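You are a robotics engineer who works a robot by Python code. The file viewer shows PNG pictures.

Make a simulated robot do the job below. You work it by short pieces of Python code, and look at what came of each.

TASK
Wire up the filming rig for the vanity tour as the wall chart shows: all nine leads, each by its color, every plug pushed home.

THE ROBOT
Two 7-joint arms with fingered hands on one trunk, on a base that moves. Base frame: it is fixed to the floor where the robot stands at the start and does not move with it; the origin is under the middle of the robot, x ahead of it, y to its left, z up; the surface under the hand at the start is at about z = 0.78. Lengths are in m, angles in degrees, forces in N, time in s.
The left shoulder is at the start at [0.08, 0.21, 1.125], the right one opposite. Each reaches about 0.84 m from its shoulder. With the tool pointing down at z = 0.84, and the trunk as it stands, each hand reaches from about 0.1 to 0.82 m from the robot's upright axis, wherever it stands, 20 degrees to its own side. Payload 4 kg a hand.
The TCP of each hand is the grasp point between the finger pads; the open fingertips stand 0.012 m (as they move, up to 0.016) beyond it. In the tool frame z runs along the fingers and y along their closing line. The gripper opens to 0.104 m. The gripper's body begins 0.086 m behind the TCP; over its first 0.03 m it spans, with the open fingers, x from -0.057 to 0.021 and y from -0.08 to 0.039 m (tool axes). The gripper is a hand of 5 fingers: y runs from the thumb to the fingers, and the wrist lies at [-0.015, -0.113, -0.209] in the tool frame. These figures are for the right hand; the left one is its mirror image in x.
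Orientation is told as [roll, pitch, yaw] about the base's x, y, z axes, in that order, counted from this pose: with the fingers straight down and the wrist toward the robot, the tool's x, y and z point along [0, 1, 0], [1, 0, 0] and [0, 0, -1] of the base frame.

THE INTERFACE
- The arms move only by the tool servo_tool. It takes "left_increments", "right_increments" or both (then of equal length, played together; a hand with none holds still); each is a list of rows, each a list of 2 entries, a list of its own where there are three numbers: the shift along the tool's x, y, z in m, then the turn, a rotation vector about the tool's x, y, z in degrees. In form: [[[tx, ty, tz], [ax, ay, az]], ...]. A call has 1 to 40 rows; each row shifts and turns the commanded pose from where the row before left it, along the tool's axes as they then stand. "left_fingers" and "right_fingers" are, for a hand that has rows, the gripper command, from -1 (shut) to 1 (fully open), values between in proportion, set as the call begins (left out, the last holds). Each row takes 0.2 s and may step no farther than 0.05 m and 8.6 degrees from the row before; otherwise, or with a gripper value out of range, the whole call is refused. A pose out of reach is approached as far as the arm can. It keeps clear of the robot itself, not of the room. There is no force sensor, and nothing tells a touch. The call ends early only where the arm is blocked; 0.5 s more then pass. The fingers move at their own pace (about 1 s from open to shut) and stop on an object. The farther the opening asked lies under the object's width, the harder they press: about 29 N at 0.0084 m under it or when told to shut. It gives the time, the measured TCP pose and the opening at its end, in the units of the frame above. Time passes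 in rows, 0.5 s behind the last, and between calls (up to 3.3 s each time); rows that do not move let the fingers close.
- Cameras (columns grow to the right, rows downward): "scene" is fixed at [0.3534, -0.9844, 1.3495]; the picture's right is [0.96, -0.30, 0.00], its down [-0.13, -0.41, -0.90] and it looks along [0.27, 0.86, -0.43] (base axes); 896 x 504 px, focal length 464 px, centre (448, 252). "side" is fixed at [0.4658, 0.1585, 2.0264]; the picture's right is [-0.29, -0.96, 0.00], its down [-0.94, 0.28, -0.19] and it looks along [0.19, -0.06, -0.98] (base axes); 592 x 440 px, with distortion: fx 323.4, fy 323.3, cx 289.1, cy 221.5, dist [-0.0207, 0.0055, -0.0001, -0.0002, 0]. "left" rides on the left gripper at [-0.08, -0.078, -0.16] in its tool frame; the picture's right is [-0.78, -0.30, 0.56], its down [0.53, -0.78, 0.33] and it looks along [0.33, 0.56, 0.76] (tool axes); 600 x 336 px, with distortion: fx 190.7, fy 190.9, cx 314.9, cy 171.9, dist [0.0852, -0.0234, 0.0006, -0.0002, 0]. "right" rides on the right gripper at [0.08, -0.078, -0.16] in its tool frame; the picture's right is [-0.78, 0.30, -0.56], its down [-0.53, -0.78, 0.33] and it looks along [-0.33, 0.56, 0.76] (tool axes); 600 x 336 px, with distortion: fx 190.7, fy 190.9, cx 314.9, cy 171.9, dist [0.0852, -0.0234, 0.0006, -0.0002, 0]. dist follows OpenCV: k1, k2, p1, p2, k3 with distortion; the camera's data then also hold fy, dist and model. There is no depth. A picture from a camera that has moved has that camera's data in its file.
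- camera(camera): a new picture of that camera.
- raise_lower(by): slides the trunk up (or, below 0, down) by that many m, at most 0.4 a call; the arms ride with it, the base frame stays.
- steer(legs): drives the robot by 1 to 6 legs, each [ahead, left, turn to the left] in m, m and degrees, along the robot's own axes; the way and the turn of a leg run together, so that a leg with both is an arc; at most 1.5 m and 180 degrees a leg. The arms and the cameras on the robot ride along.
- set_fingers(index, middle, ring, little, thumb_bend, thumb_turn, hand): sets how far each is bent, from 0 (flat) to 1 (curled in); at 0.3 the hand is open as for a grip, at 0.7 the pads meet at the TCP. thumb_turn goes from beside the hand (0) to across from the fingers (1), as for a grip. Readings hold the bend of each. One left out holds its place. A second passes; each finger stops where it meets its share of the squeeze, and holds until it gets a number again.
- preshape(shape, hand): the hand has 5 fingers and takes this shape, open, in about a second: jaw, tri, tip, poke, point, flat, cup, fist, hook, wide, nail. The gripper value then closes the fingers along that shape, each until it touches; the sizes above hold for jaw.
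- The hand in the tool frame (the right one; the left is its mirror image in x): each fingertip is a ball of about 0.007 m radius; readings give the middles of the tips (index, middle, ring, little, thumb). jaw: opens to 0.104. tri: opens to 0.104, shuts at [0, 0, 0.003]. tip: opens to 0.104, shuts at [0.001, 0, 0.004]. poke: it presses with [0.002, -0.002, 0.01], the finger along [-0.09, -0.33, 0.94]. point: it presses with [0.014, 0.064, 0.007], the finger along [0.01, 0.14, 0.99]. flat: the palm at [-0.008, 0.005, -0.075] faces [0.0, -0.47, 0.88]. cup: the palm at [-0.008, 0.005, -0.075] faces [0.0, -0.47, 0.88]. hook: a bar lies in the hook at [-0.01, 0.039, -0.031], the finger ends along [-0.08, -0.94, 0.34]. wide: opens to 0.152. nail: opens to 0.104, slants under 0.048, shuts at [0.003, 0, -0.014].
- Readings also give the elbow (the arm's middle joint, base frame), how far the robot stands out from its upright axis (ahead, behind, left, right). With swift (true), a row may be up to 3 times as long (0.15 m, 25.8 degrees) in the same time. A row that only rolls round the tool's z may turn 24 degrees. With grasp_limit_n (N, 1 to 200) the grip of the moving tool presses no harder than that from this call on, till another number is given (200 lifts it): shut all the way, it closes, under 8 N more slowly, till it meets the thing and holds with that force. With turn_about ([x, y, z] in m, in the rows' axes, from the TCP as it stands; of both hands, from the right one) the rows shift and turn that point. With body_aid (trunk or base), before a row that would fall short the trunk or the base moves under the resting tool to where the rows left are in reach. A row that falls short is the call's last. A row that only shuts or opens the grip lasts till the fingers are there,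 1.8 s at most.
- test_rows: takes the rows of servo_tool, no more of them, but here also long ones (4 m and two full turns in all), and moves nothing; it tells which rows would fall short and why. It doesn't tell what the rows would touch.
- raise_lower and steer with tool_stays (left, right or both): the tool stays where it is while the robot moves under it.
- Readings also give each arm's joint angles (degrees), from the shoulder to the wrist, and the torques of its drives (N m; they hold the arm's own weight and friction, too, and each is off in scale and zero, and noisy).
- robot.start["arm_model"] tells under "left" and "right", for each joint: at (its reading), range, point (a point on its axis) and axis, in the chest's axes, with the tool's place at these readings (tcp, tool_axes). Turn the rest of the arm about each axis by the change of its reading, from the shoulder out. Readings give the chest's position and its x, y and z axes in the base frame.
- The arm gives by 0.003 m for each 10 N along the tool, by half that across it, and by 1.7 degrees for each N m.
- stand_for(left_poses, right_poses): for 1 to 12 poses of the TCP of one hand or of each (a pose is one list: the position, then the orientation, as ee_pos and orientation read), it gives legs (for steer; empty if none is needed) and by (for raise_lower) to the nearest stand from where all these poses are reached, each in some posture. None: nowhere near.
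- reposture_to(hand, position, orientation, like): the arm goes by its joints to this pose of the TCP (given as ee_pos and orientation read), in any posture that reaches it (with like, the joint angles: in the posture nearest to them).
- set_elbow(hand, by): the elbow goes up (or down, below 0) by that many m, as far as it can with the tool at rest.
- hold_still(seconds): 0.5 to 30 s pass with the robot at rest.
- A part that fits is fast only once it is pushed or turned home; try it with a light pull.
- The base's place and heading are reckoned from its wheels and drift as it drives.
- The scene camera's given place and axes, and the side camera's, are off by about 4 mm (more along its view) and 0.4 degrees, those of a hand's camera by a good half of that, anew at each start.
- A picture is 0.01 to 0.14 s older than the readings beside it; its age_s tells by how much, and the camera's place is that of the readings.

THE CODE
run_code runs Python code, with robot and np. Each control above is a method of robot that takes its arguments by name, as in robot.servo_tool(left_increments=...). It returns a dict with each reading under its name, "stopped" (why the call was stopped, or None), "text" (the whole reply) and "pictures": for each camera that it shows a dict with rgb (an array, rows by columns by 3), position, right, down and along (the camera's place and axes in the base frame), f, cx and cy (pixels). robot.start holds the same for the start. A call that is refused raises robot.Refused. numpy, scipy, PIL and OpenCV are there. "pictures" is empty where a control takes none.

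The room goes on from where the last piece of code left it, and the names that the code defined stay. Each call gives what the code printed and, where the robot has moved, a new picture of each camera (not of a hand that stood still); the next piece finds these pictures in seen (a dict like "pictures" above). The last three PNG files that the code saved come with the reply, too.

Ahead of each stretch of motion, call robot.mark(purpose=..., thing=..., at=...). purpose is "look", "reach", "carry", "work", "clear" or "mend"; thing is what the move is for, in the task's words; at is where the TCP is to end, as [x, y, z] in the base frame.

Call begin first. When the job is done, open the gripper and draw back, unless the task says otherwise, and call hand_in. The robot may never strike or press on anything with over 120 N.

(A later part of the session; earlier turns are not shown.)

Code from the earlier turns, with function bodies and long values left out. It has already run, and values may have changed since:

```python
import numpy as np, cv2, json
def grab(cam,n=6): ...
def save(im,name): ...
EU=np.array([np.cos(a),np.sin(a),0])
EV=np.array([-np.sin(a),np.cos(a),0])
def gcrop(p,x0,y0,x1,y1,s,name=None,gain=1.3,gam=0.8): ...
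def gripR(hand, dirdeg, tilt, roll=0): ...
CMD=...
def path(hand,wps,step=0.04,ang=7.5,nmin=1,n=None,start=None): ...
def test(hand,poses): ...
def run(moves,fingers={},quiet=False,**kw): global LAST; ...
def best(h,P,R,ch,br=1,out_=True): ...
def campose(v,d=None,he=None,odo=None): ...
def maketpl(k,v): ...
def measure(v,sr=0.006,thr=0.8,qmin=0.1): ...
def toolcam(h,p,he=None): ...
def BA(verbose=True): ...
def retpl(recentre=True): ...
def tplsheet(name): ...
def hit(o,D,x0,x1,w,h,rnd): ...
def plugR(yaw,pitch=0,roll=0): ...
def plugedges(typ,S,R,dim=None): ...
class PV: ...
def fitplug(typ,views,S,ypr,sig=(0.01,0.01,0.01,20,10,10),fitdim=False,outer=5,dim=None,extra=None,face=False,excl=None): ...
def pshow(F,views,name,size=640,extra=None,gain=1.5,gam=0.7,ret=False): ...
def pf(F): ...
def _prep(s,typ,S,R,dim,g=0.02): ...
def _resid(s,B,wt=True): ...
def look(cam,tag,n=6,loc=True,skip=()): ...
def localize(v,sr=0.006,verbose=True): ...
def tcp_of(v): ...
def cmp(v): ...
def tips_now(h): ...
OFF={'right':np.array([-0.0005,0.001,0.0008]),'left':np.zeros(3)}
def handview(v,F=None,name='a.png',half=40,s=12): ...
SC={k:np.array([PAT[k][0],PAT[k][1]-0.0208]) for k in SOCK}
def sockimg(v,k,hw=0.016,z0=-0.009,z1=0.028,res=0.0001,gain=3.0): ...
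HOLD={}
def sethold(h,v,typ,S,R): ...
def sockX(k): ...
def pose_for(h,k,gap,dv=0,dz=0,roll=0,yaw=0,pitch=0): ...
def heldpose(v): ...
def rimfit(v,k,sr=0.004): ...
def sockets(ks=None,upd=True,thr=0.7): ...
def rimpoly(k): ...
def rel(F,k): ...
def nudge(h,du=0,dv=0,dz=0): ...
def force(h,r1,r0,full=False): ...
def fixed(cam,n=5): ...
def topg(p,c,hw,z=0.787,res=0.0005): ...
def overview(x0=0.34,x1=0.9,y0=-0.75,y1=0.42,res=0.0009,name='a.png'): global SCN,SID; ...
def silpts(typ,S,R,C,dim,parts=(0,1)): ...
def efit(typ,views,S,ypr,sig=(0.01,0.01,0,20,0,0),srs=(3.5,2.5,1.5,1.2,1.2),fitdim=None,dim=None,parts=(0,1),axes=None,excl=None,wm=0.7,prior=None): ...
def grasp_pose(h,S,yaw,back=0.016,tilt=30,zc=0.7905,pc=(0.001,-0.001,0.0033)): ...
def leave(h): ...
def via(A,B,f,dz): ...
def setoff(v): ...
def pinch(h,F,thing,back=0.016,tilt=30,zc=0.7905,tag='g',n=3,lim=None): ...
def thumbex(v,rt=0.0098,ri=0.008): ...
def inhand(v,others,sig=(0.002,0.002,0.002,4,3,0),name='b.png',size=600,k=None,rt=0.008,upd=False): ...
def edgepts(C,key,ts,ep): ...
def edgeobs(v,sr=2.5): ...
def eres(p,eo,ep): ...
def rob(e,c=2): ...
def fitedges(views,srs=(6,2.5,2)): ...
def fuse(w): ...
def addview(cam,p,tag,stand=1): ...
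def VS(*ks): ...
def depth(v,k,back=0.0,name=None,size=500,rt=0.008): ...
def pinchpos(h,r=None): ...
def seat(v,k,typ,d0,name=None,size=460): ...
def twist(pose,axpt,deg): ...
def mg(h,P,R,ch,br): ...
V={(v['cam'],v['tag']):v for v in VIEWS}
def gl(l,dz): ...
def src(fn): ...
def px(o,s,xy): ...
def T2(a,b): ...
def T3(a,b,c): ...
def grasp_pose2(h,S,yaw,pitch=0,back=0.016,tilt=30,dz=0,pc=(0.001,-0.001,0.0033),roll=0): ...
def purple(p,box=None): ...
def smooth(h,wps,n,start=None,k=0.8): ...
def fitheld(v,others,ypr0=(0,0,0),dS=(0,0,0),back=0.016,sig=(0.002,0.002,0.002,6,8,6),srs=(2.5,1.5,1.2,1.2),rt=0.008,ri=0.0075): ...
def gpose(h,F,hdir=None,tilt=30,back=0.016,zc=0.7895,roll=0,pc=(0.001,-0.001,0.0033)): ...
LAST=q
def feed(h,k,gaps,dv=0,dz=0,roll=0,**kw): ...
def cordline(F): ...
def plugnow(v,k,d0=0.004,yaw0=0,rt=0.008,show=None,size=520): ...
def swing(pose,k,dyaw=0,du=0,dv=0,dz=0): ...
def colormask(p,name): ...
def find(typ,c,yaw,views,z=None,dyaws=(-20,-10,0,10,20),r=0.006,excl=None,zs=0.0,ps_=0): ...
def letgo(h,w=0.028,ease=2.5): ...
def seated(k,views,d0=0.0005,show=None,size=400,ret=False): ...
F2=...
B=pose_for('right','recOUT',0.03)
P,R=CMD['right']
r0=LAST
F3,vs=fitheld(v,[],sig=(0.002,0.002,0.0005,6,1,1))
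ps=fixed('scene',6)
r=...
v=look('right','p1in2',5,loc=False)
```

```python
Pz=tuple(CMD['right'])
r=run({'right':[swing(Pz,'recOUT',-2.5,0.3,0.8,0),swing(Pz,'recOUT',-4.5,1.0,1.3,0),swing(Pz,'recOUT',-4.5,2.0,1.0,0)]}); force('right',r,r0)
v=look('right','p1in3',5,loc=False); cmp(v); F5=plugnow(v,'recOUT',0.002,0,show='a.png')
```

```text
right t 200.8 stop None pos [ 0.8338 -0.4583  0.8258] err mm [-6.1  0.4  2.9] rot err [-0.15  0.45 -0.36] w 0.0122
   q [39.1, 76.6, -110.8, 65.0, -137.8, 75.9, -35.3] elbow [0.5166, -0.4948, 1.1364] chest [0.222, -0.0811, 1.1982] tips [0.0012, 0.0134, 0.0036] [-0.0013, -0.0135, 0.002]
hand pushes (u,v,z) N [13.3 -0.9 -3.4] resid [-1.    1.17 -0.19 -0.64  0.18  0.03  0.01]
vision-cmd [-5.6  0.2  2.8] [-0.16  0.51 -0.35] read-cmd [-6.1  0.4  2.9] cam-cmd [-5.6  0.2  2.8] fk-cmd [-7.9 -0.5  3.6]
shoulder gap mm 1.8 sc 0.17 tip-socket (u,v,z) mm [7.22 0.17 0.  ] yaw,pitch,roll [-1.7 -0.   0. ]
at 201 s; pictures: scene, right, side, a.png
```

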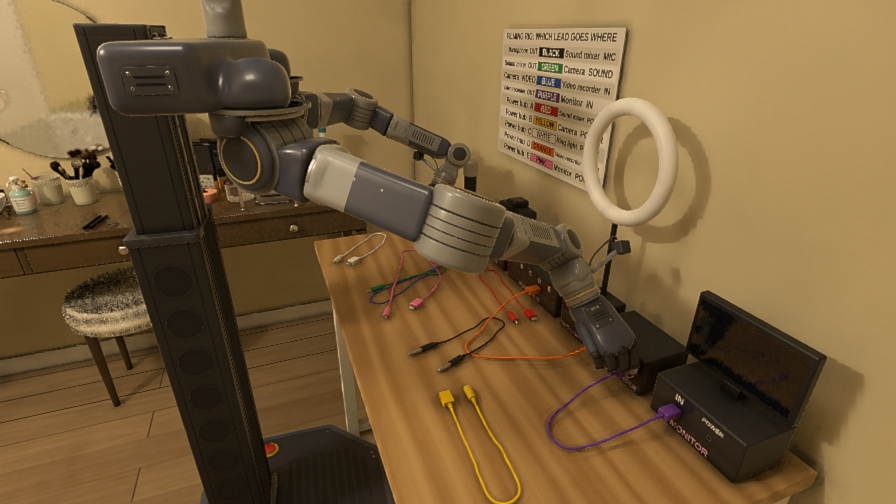

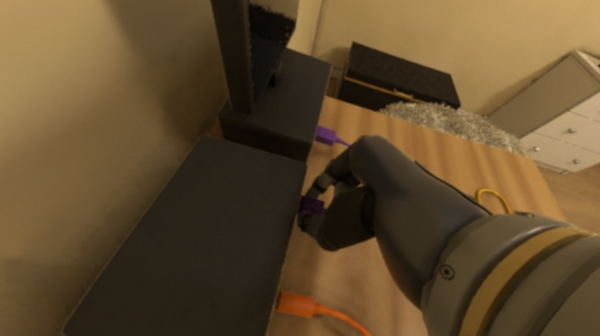

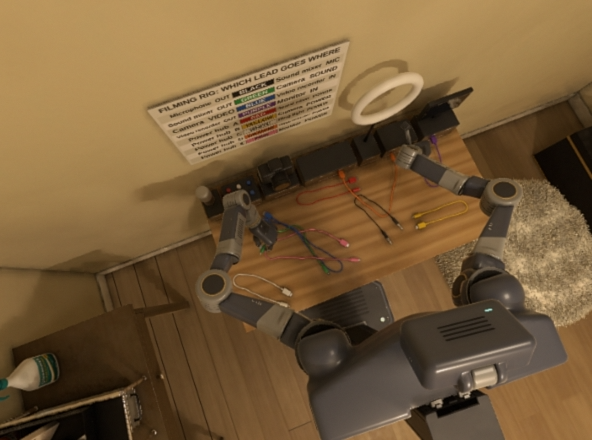

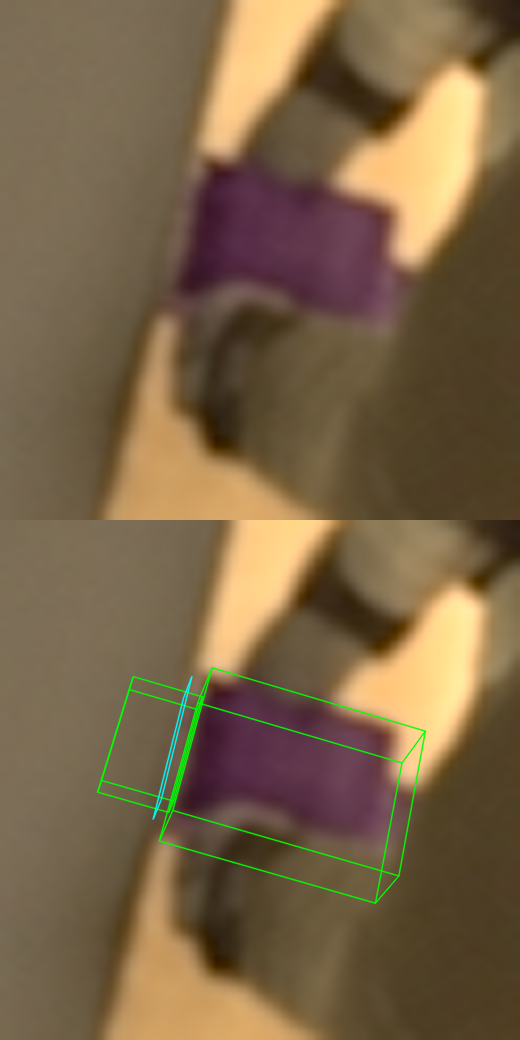

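```python
robot.mark(purpose='work',thing='purple lead, light pull at recorder OUT',at=nudge('right',-9)[0].tolist())
r=run({'right':[nudge('right',-4.5,-0.3,0.3),nudge('right',-9,-0.6,0.6)]}); force('right',r,r0)
v=look('right','p1pull',5,loc=False); cmp(v); F5=plugnow(v,'recOUT',0.001,0,show='b.png')
overview(0.38,0.82,-0.25,0.36,0.0006,'a.png')
ch=np.array(r['chest position'])
print([(d,t,mg('right',(0.485,-0.11,0.793),gripR('right',d,t),ch,1)) for d in (-120,-107,-90) for t in (15,30)])
print([(d,t,mg('right',(0.555,-0.085,0.793),gripR('right',d,t),ch,1)) for d in (-145,-130,-115) for t in (15,30)])
```

```text
right t 201.6 stop None pos [ 0.8323 -0.4578  0.8247] err mm [1.3 2.2 1.2] rot err [-0.17  0.05  0.04] w 0.0123
   q [40.3, 76.8, -111.3, 67.2, -138.6, 75.9, -34.3] elbow [0.5131, -0.495, 1.1335] chest [0.2247, -0.0827, 1.1973] tips [0.0012, 0.0134, 0.0036] [0.0012, -0.0142, 0.0015]
hand pushes (u,v,z) N [ 0.7 -0.2 -1.5] resid [-0.48  0.8  -0.4  -0.1   0.17  0.01  0.18]
vision-cmd [0.9 2.3 0.9] [-0.21  0.04  0.15] read-cmd [1.3 2.2 1.2] cam-cmd [0.9 2.3 0.9] fk-cmd [-1.6  0.4  1.6]
shoulder gap mm 0.7 sc 0.16 tip-socket (u,v,z) mm [8.26 1.29 0.  ] yaw,pitch,roll [-3.2 -0.   0. ]
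[(-120, 15, '37[84, -73, 78, 99]'), (-120, 30, '31[70, -58, 83, 100]'), (-107, 15, '33[81, -65, 78, 89]'), (-107, 30, '27[67, -54, 85, 91]'), (-90, 15, '30[78, -67, 84, 79]'), (-90, 30, '24[66, -59, 90, 84]')]
[(-145, 15, '42[74, -71, 72, 108]'), (-145, 30, '34[57, -54, 81, 106]'), (-130, 15, '39[68, -62, 76, 95]'), (-130, 30, '28[51, -49, 87, 95]'), (-115, 15, '33[63, -55, 80, 83]'), (-115, 30, '23[46, -46, 92, 84]')]
at 202 s; pictures: scene, side, b.png, a.png
```

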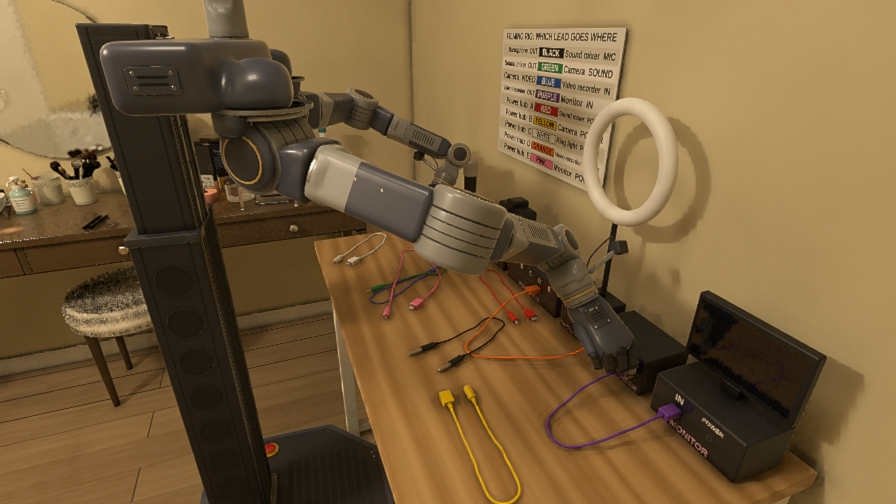

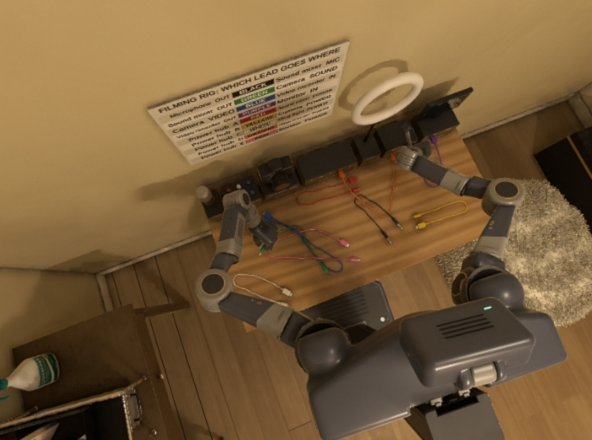

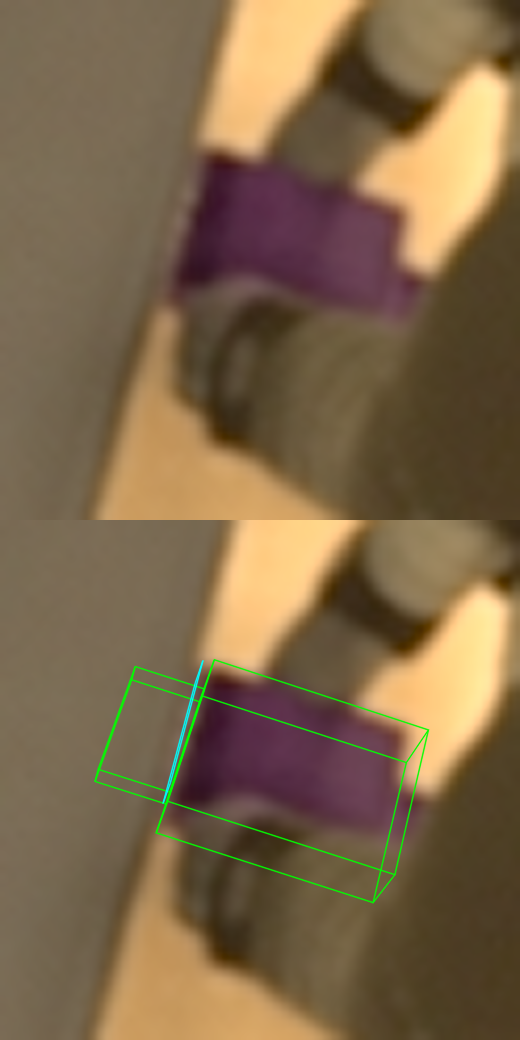

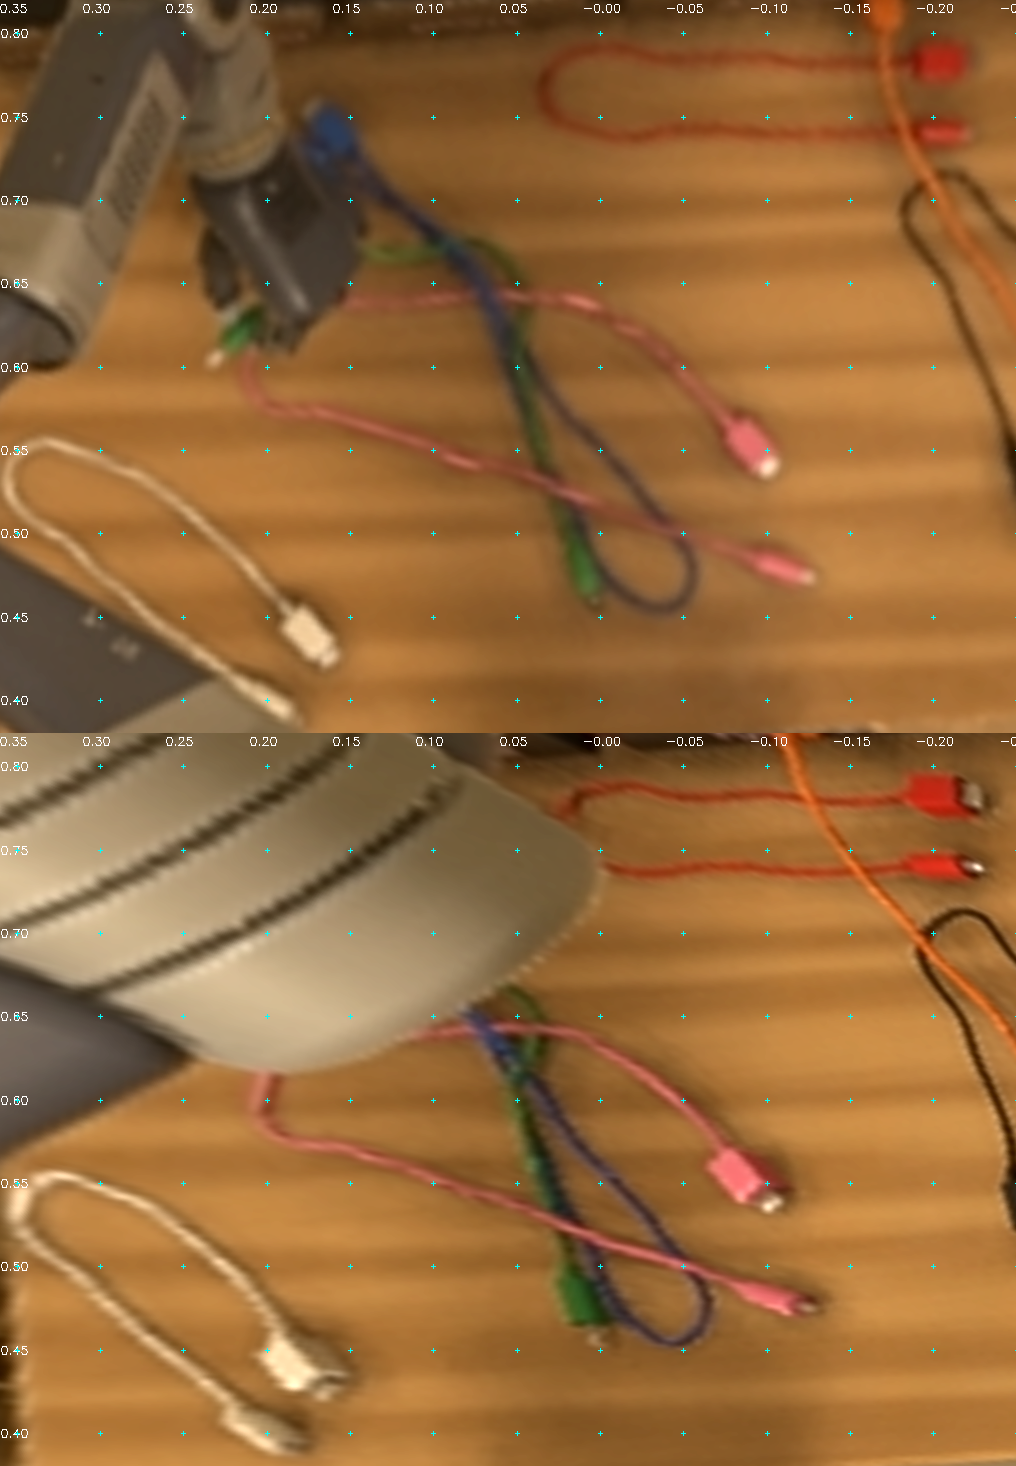

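```python
letgo('right',0.030)
P,R=CMD['right']; up=(P-0.012*EU+[0,0,0.022],R); park=(P-0.085*EU+0.02*EV+[0,0,0.06],gripR('right',0,30))
robot.mark(purpose='clear',thing='purple lead',at=park[0].tolist())
r=run({'right':path('right',[up,park])})
V['rpark']=v=look('right','park',6); ps=fixed('scene',6)
vs=[('right',campose(v)),('s',ps)]
save(np.hstack([seated('recOUT',vs),seated('monIN',vs)]),'a.png')
vl=look('left','g1wait',5,loc=False); handview(vl,heldpose(vl),'b.png',half=30,s=10)
Wc=[(np.array([0.65,0.21,0.98]),gripR('left',175,35)),(np.array([0.67,0.20,1.12]),gripR('left',-140,45)),(np.array([0.68,0.22,1.21]),gripR('left',-100,50))]
pp=path('left',Wc,step=0.03); print(len(pp),test('left',pp)[:200])
for P,R in pp[::3]+pp[-1:]:
    b=best('left',P,R,ch,-1); print(np.round(P,3),None if b is None else (np.round(b[0]),int(b[2])))
```

```text
right t 203.9 stop None pos [ 0.7461 -0.4458  0.8835] err mm [-1.1  0.5 -0. ] rot err [-0.2 -0.1  0.1] w 0.0306
   q [56.2, 82.4, -114.2, 99.7, -147.5, 84.2, -20.6] elbow [0.4529, -0.5507, 1.1687] chest [0.2242, -0.0828, 1.1976] tips [-0.0004, 0.0222, 0.004] [0.0006, -0.0228, 0.0028]
loc right park ['recPOW', 'recIN', 'recOUT'] rms 0.05 d [ 0.3 -0.1  0.1] [ 0.02 -0.01 -0.04] sd [0.45 0.41 0.56]
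recOUT shoulder gap mm 0.4 +- 0.3 sc 0.31 tip-socket (u,v,z) mm [ 8.59 -0.14  1.08] yaw,pitch,roll [-2.8  0.9  0. ]
monIN shoulder gap mm 0.3 +- 0.2 sc 0.28 tip-socket (u,v,z) mm [8.66 0.01 1.  ] yaw,pitch,roll [-0.6  1.9  0. ]
18 every row is in reach
left fingertips at the last pose, as now bent (base frame): [[0.687, 0.214, 1.209], [0.685, 0.27, 1.241], [0.684, 0.285, 1.233], [0.686, 0.298, 1.228], [0.667, 0.219, 1.209]]
[0.624 0.21  0.86 ] (array([  40.,   89., -126.,   60.,  137.,  -93., -111.]), 21)
[0.642 0.21  0.94 ] (array([  40.,   96., -126.,   53.,  151., -101.,  -95.]), 13)
[0.656 0.209 1.014] (array([  47.,   98., -114.,   51.,  154., -106.,  -71.]), 9)
[0.665 0.202 1.083] (array([  57.,   97.,  -96.,   56.,  152., -102.,  -44.]), 11)
[0.673 0.201 1.142] (array([ 67.,  93., -78.,  66., 145., -94., -18.]), 19)
[0.678 0.213 1.192] (array([ 75.,  87., -60.,  77., 130., -87.,   9.]), 28)
[0.68 0.22 1.21] (array([ 77.,  85., -54.,  81., 124., -84.,  19.]), 29)
at 204 s; pictures: scene, right, side, a.png, b.png
```

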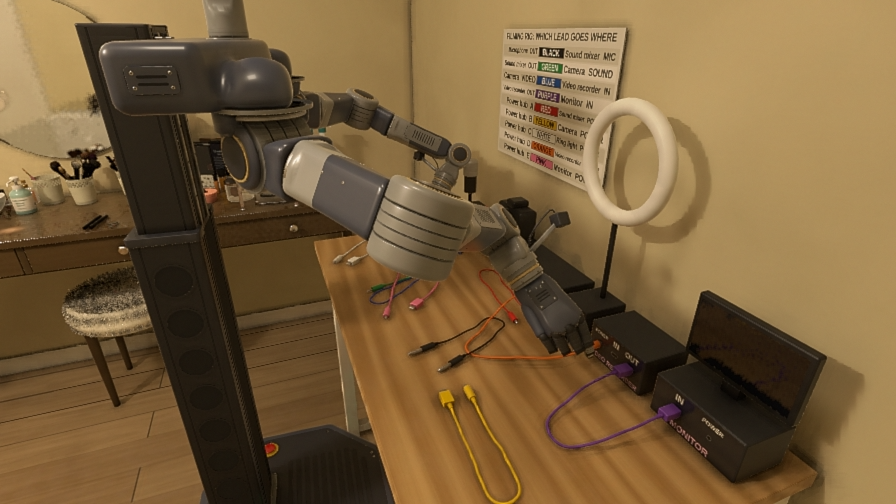

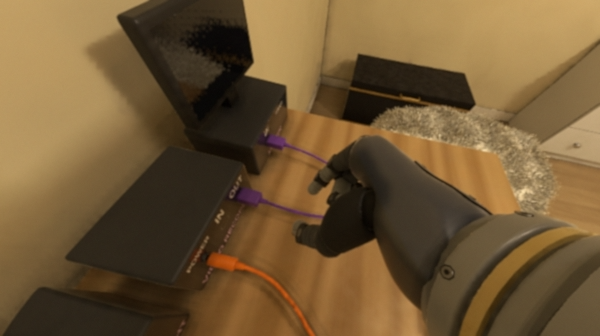

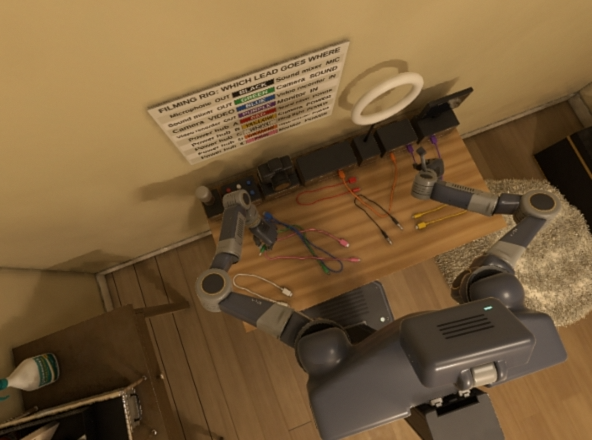

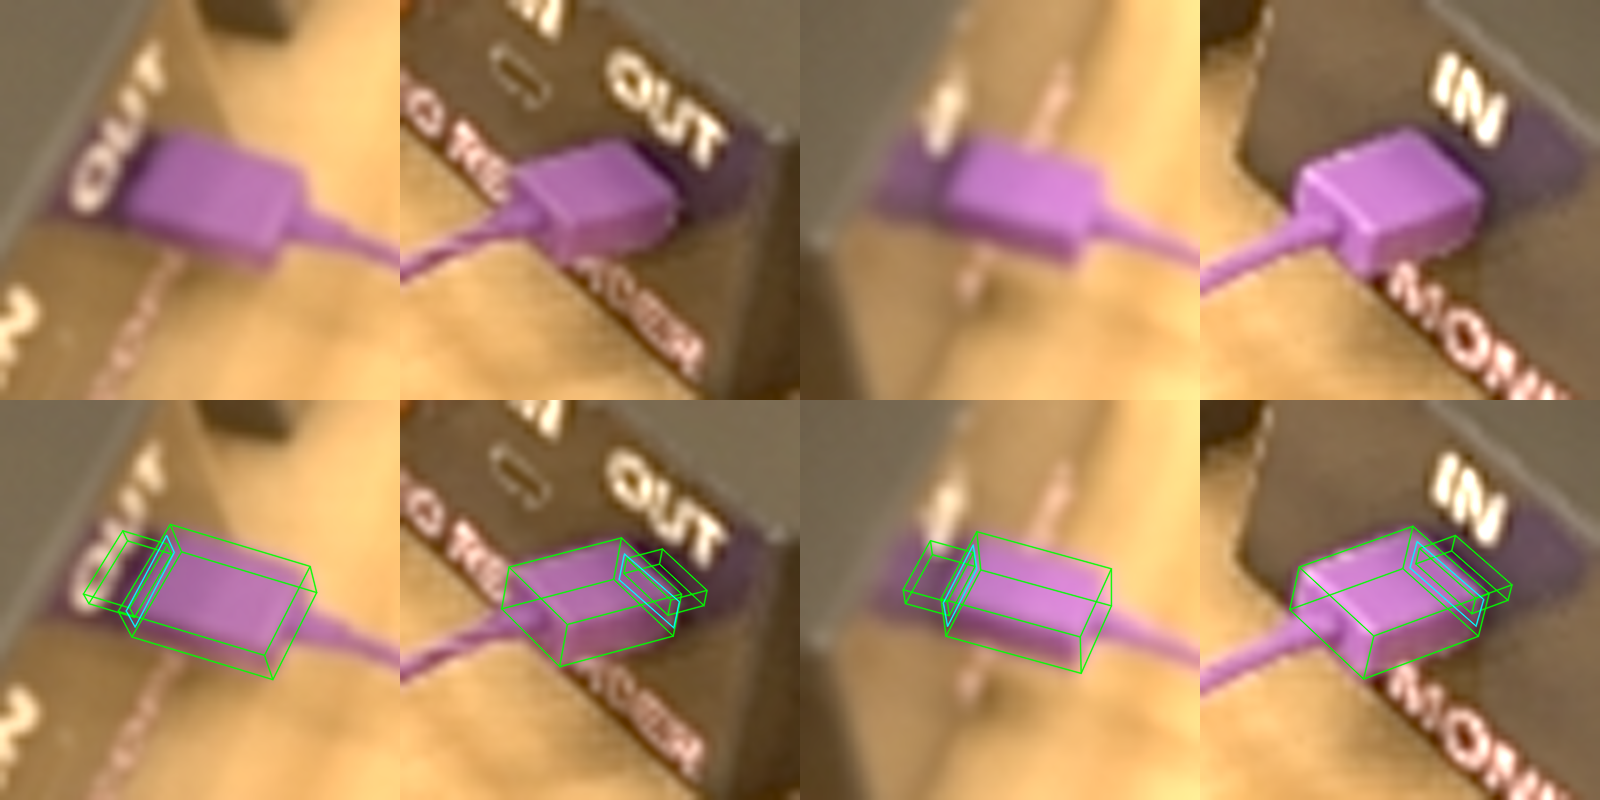

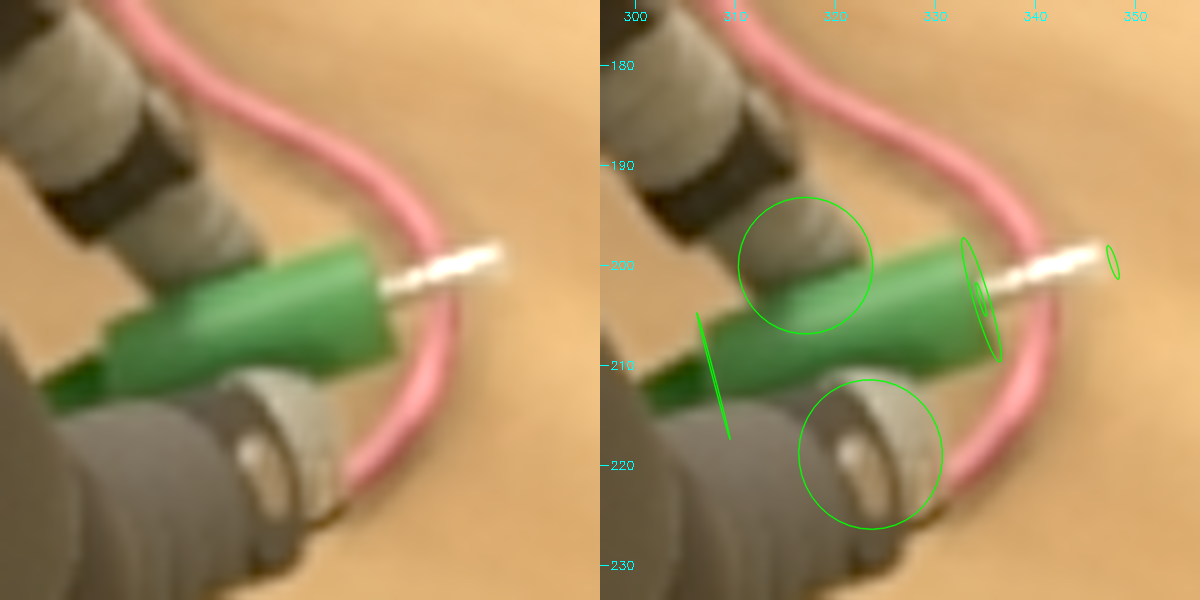

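```python
robot.mark(purpose='carry',thing='green lead',at=Wc[-1][0].tolist())
r=run({'left':pp})
ps=fixed('scene',3); pd=fixed('side',3); vl=look('left','g1up',3,loc=False)
gcrop(pd,215,150,375,300,7,'a.png',gain=1.5)
gcrop(campose(vl),200,120,600,336,3,'b.png')
```

```text
left t 208.5 stop None pos [0.6782 0.2206 1.2107] err mm [-1.8  0.6  0.7] rot err [-0.05 -0.3   0.  ] w 0.0056
   q [83.9, 94.5, -67.2, 82.7, 138.5, -75.4, 11.6] elbow [0.3163, 0.4297, 1.2157] chest [0.2246, -0.0813, 1.1995] tips [-0.0014, 0.0099, 0.0038] [-0.0014, -0.0115, 0.0034]
at 210 s; pictures: scene, left, side, a.png, b.png
```

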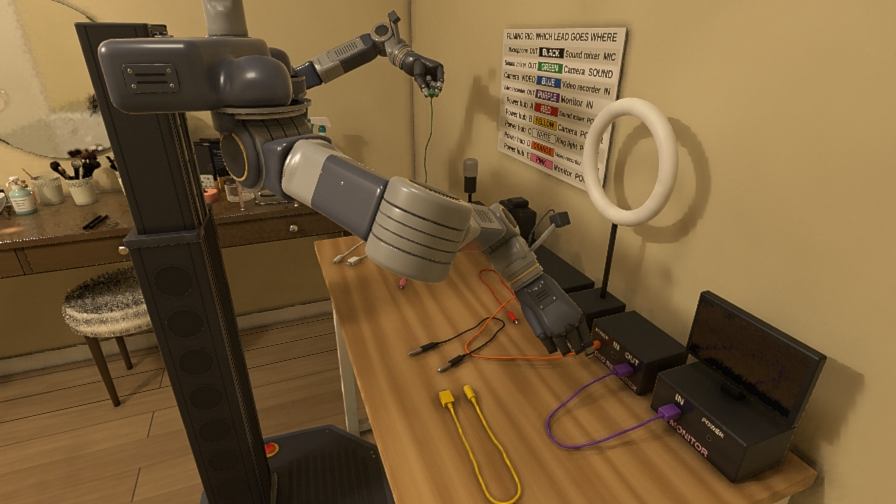

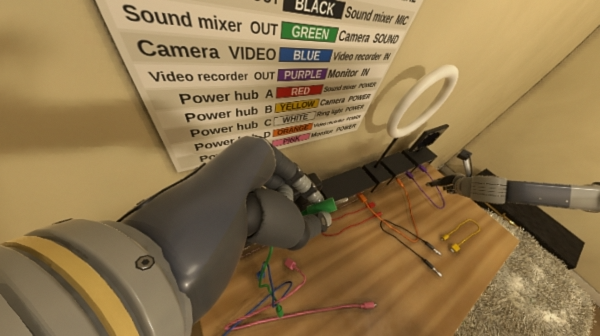

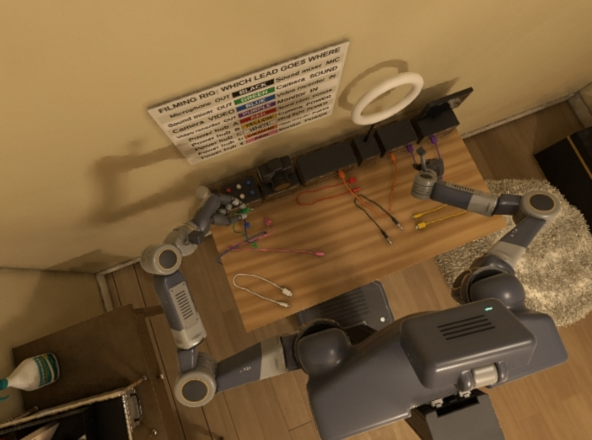

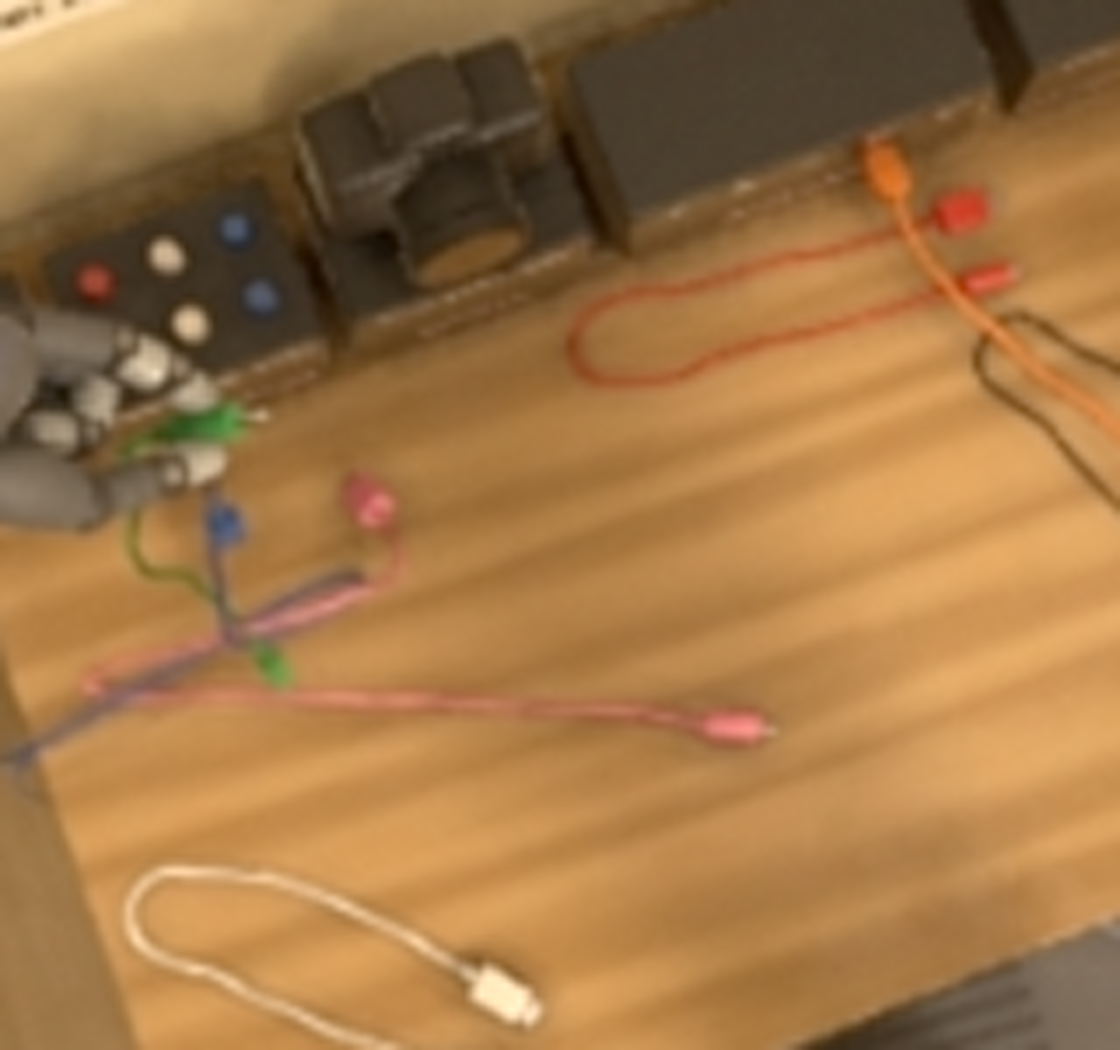

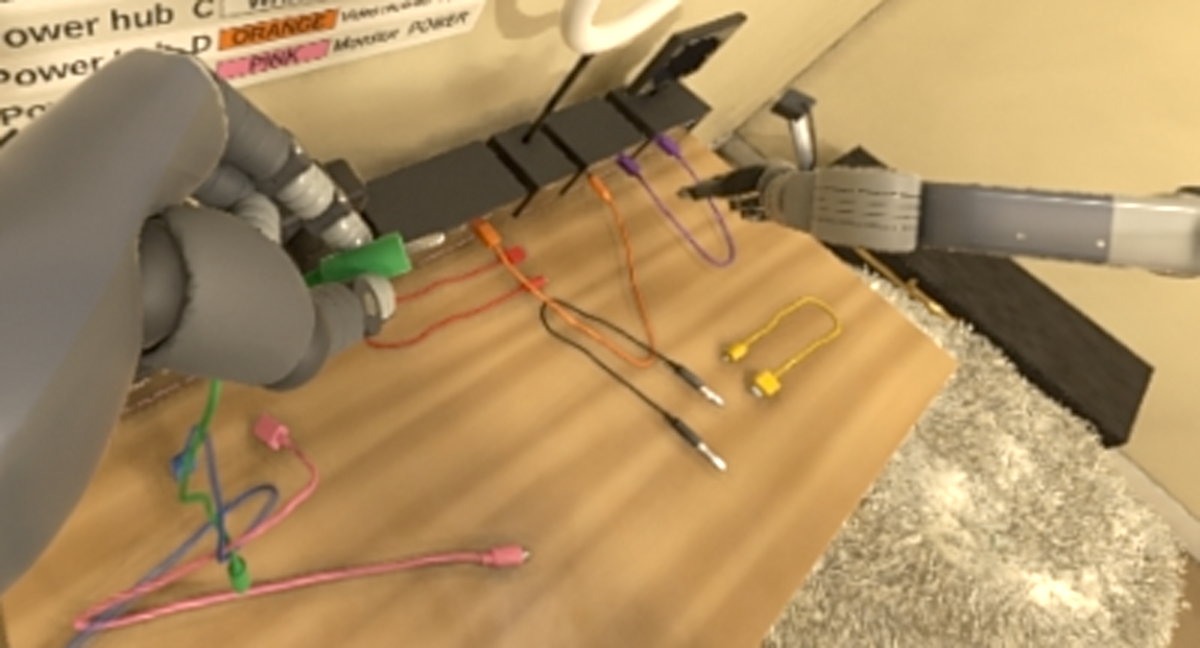

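```python
pd=fixed('side',8); vl=look('left','g1up2',8,loc=False); pl=campose(vl); pr=grab('right',4)
gcrop(pd,180,185,300,295,10,'a.png',gain=1.6)
gcrop(pl,190,230,400,336,6.5,'b.png',gain=1.4)
ps=fixed('scene',6); gcrop(ps,380,60,500,300,4.5,'c.png',gain=1.5)
```

```text
at 216 s; pictures: a.png, b.png, c.png
```

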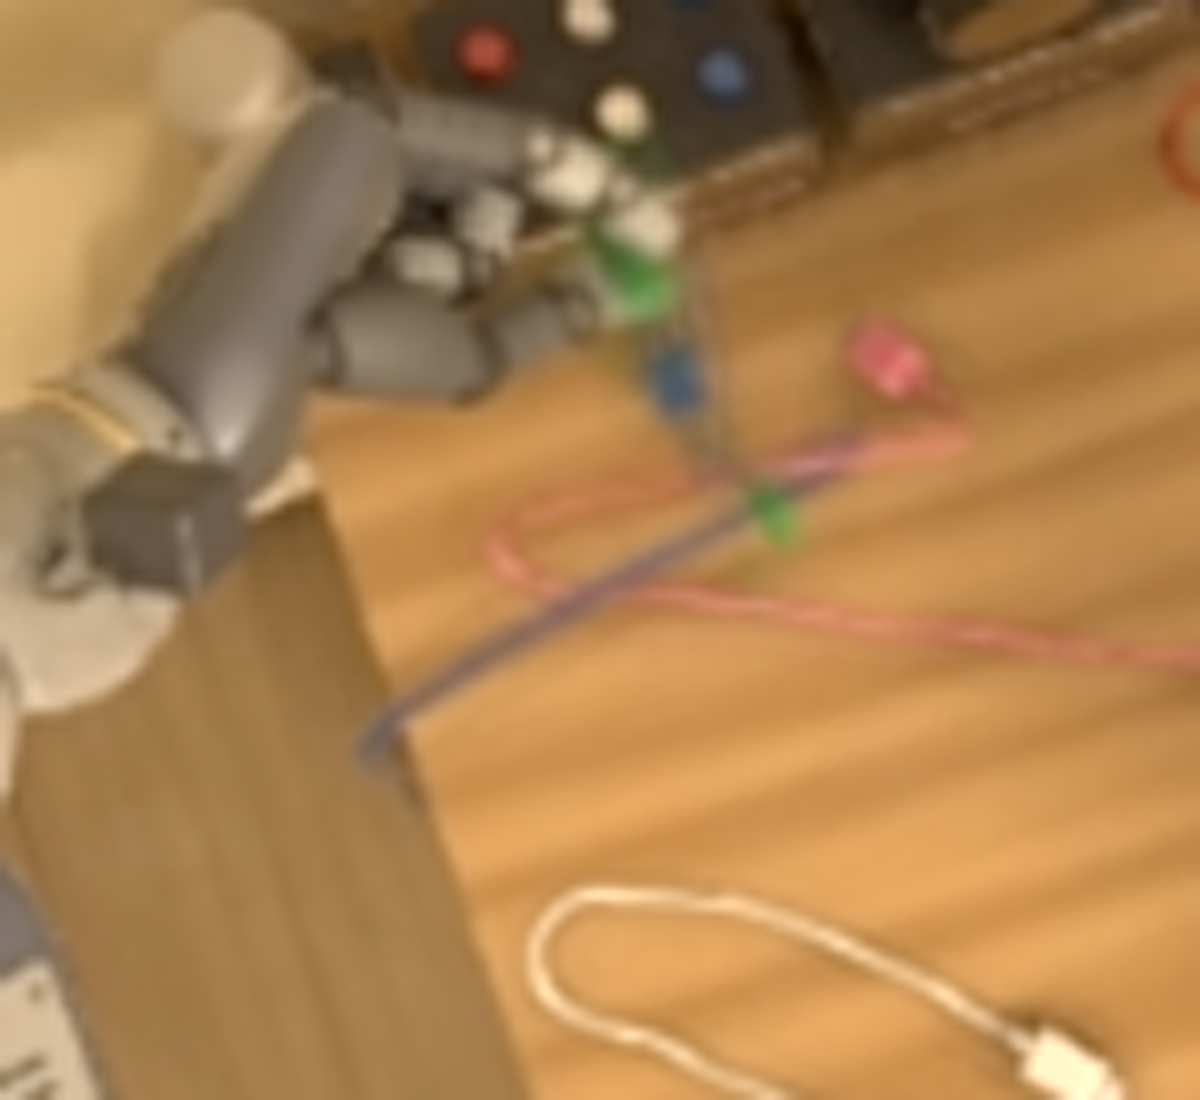

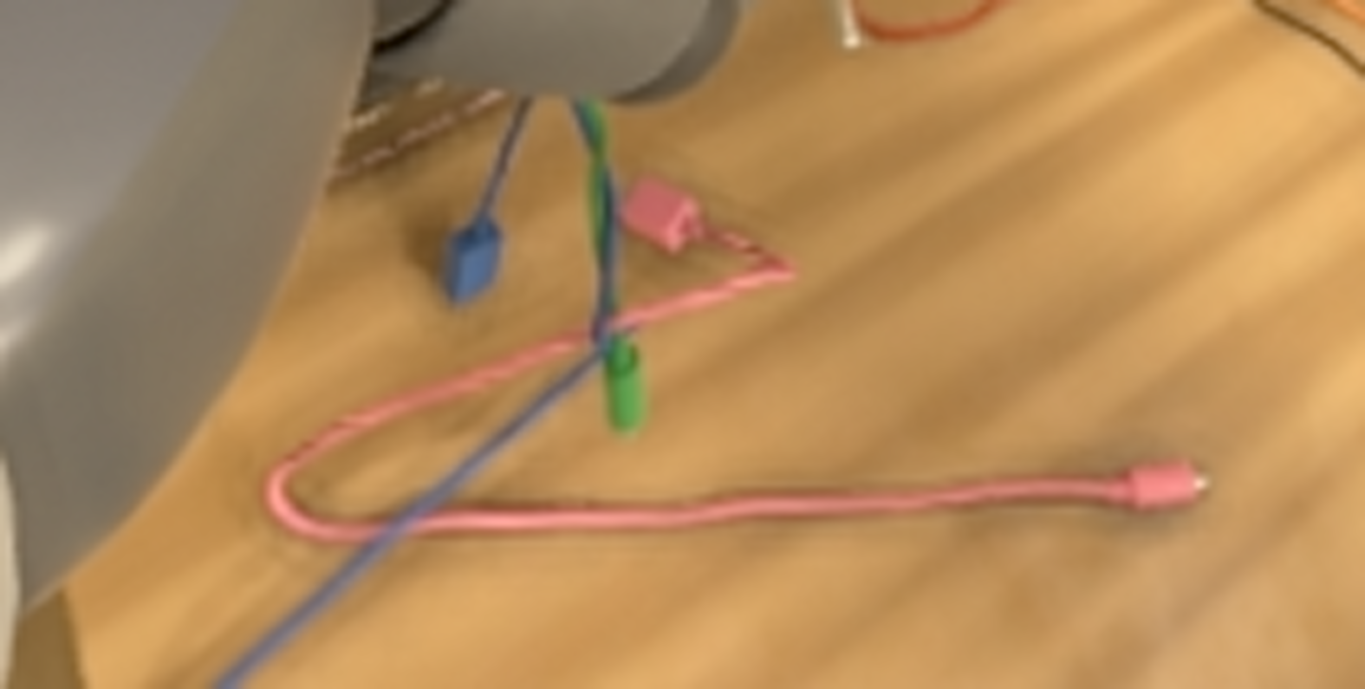

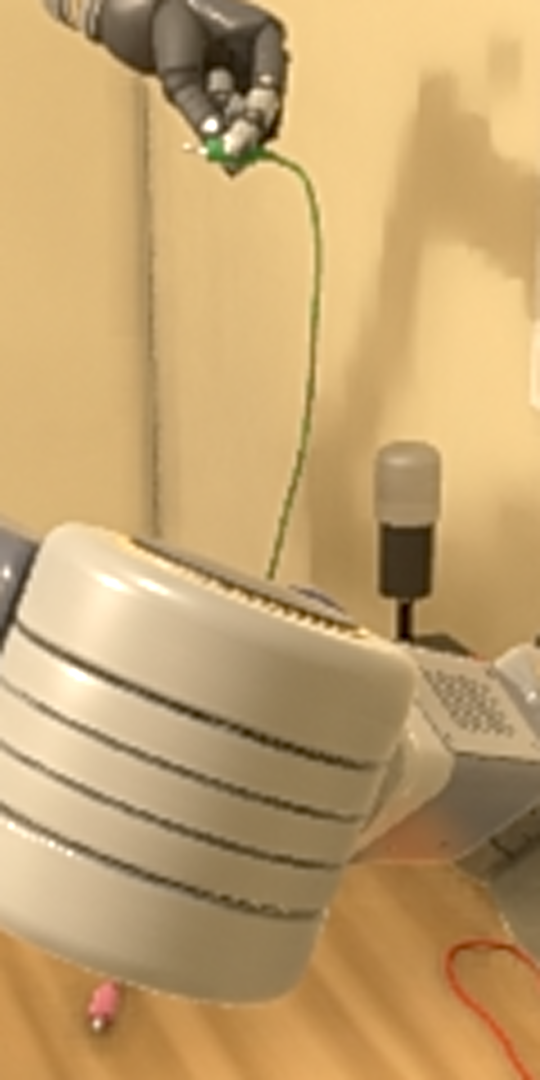

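```python
q=robot.camera(camera='left'); p=q['pictures']['left']; d1=robot.camera(camera='side')['pictures']['side']; s1=robot.camera(camera='scene')['pictures']['scene']
save(np.vstack([gcrop(p,270,165,370,245,6,gain=1.4)[:, :600],gcrop(s1,400,60,500,120,6,gain=1.5)]),'a.png')
gcrop(d1,170,185,300,305,9,'b.png',gain=1.6)
gcrop(p,170,230,400,336,6,'c.png',gain=1.4)
print({k:q[k] for k in q if k.startswith('left_') and k[5] in 'wbf'} or q.keys())
```

```text
dict_keys(['stopped', 'text', 'taken', 'pictures'])
at 216 s; pictures: a.png, b.png, c.png
```

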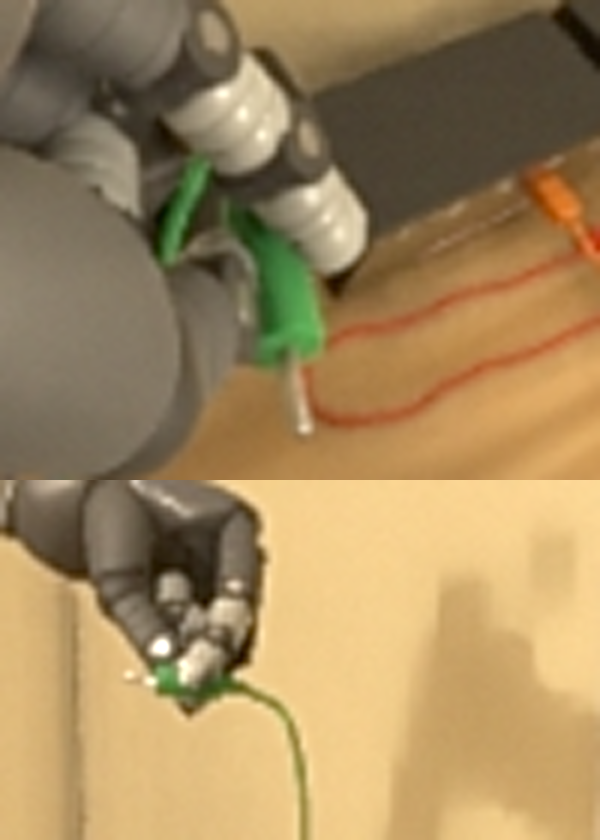

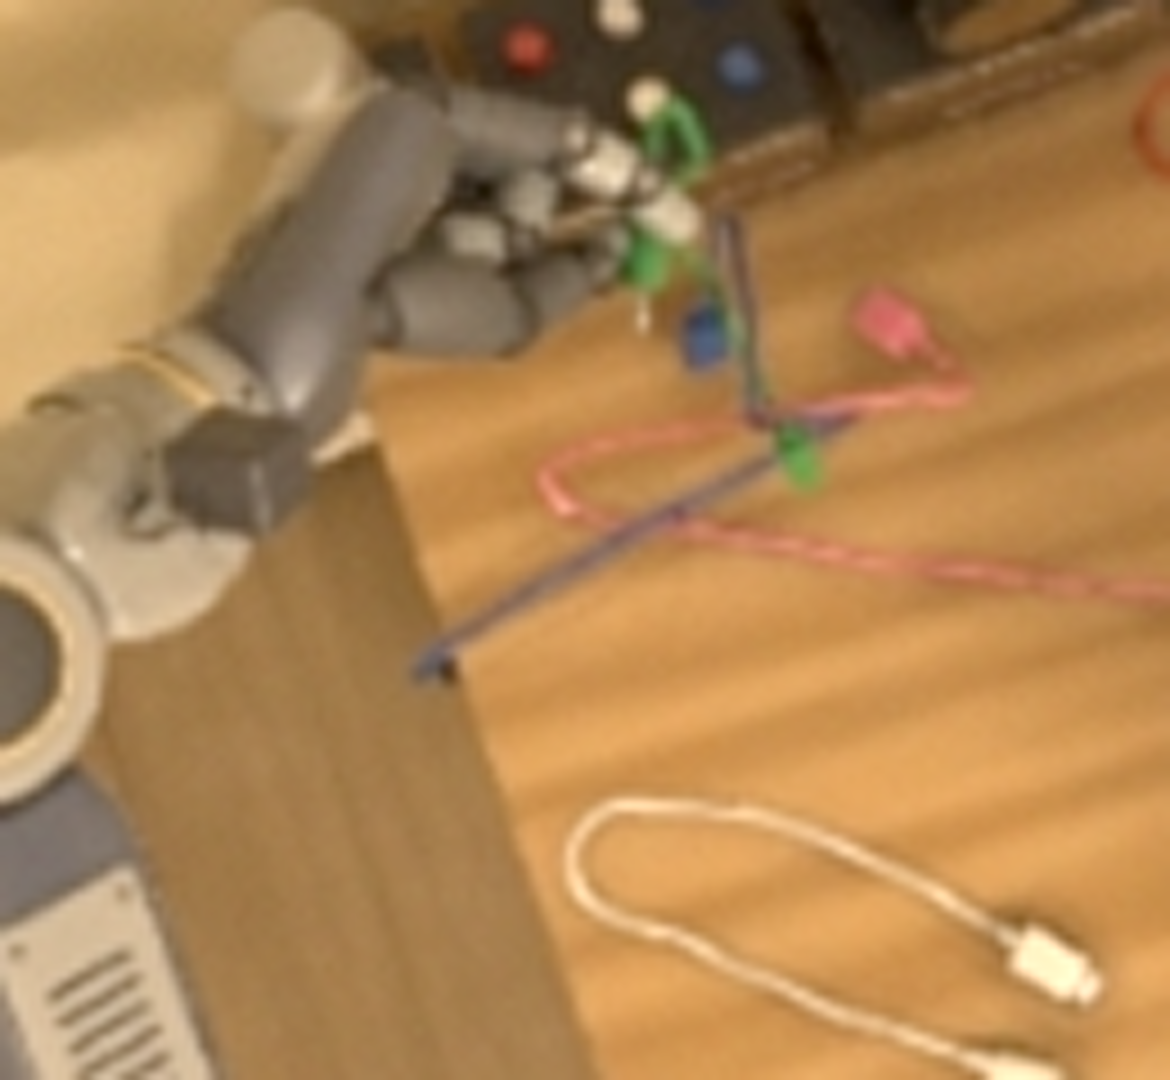

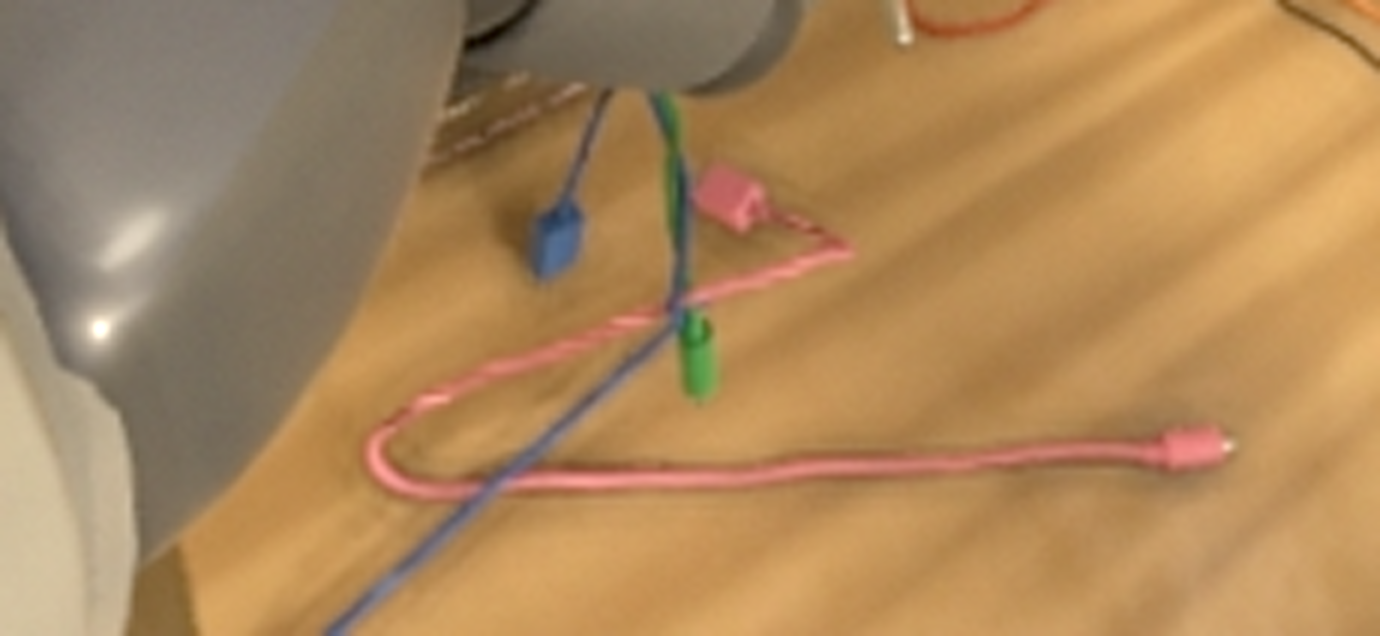

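```python
P,R=CMD['left']; T=(np.array([0.63,0.03,1.25]),R)
pp=smooth('left',[T],12,k=0.7); print(test('left',pp)[:100])
robot.mark(purpose='mend',thing='green lead, caught with the blue and pink',at=T[0].tolist())
r=run({'left':pp})
pd=fixed('side',2); pl=grab('left',2)
gcrop(pd,180,170,340,305,8,'a.png',gain=1.6)
gcrop(pl,130,150,430,336,4.4,'b.png',gain=1.4)
```

```text
every row is in reach
left fingertips at the last pose, as now bent (base frame): [[0.629, 0.022, 1.
left t 218.6 stop None pos [0.6267 0.0293 1.2508] err mm [-3.3 -0.7  0.8] rot err [ 0.05 -0.31 -0.1 ] w 0.0022
   q [77.3, 103.8, -57.7, 110.4, 129.2, -55.8, 48.9] elbow [0.353, 0.418, 1.2583] chest [0.226, -0.0829, 1.2002] tips [-0.0042, -0.0102, -0.0036] [0.013, 0.0072, -0.0051]
at 219 s; pictures: scene, left, side, a.png, b.png
```

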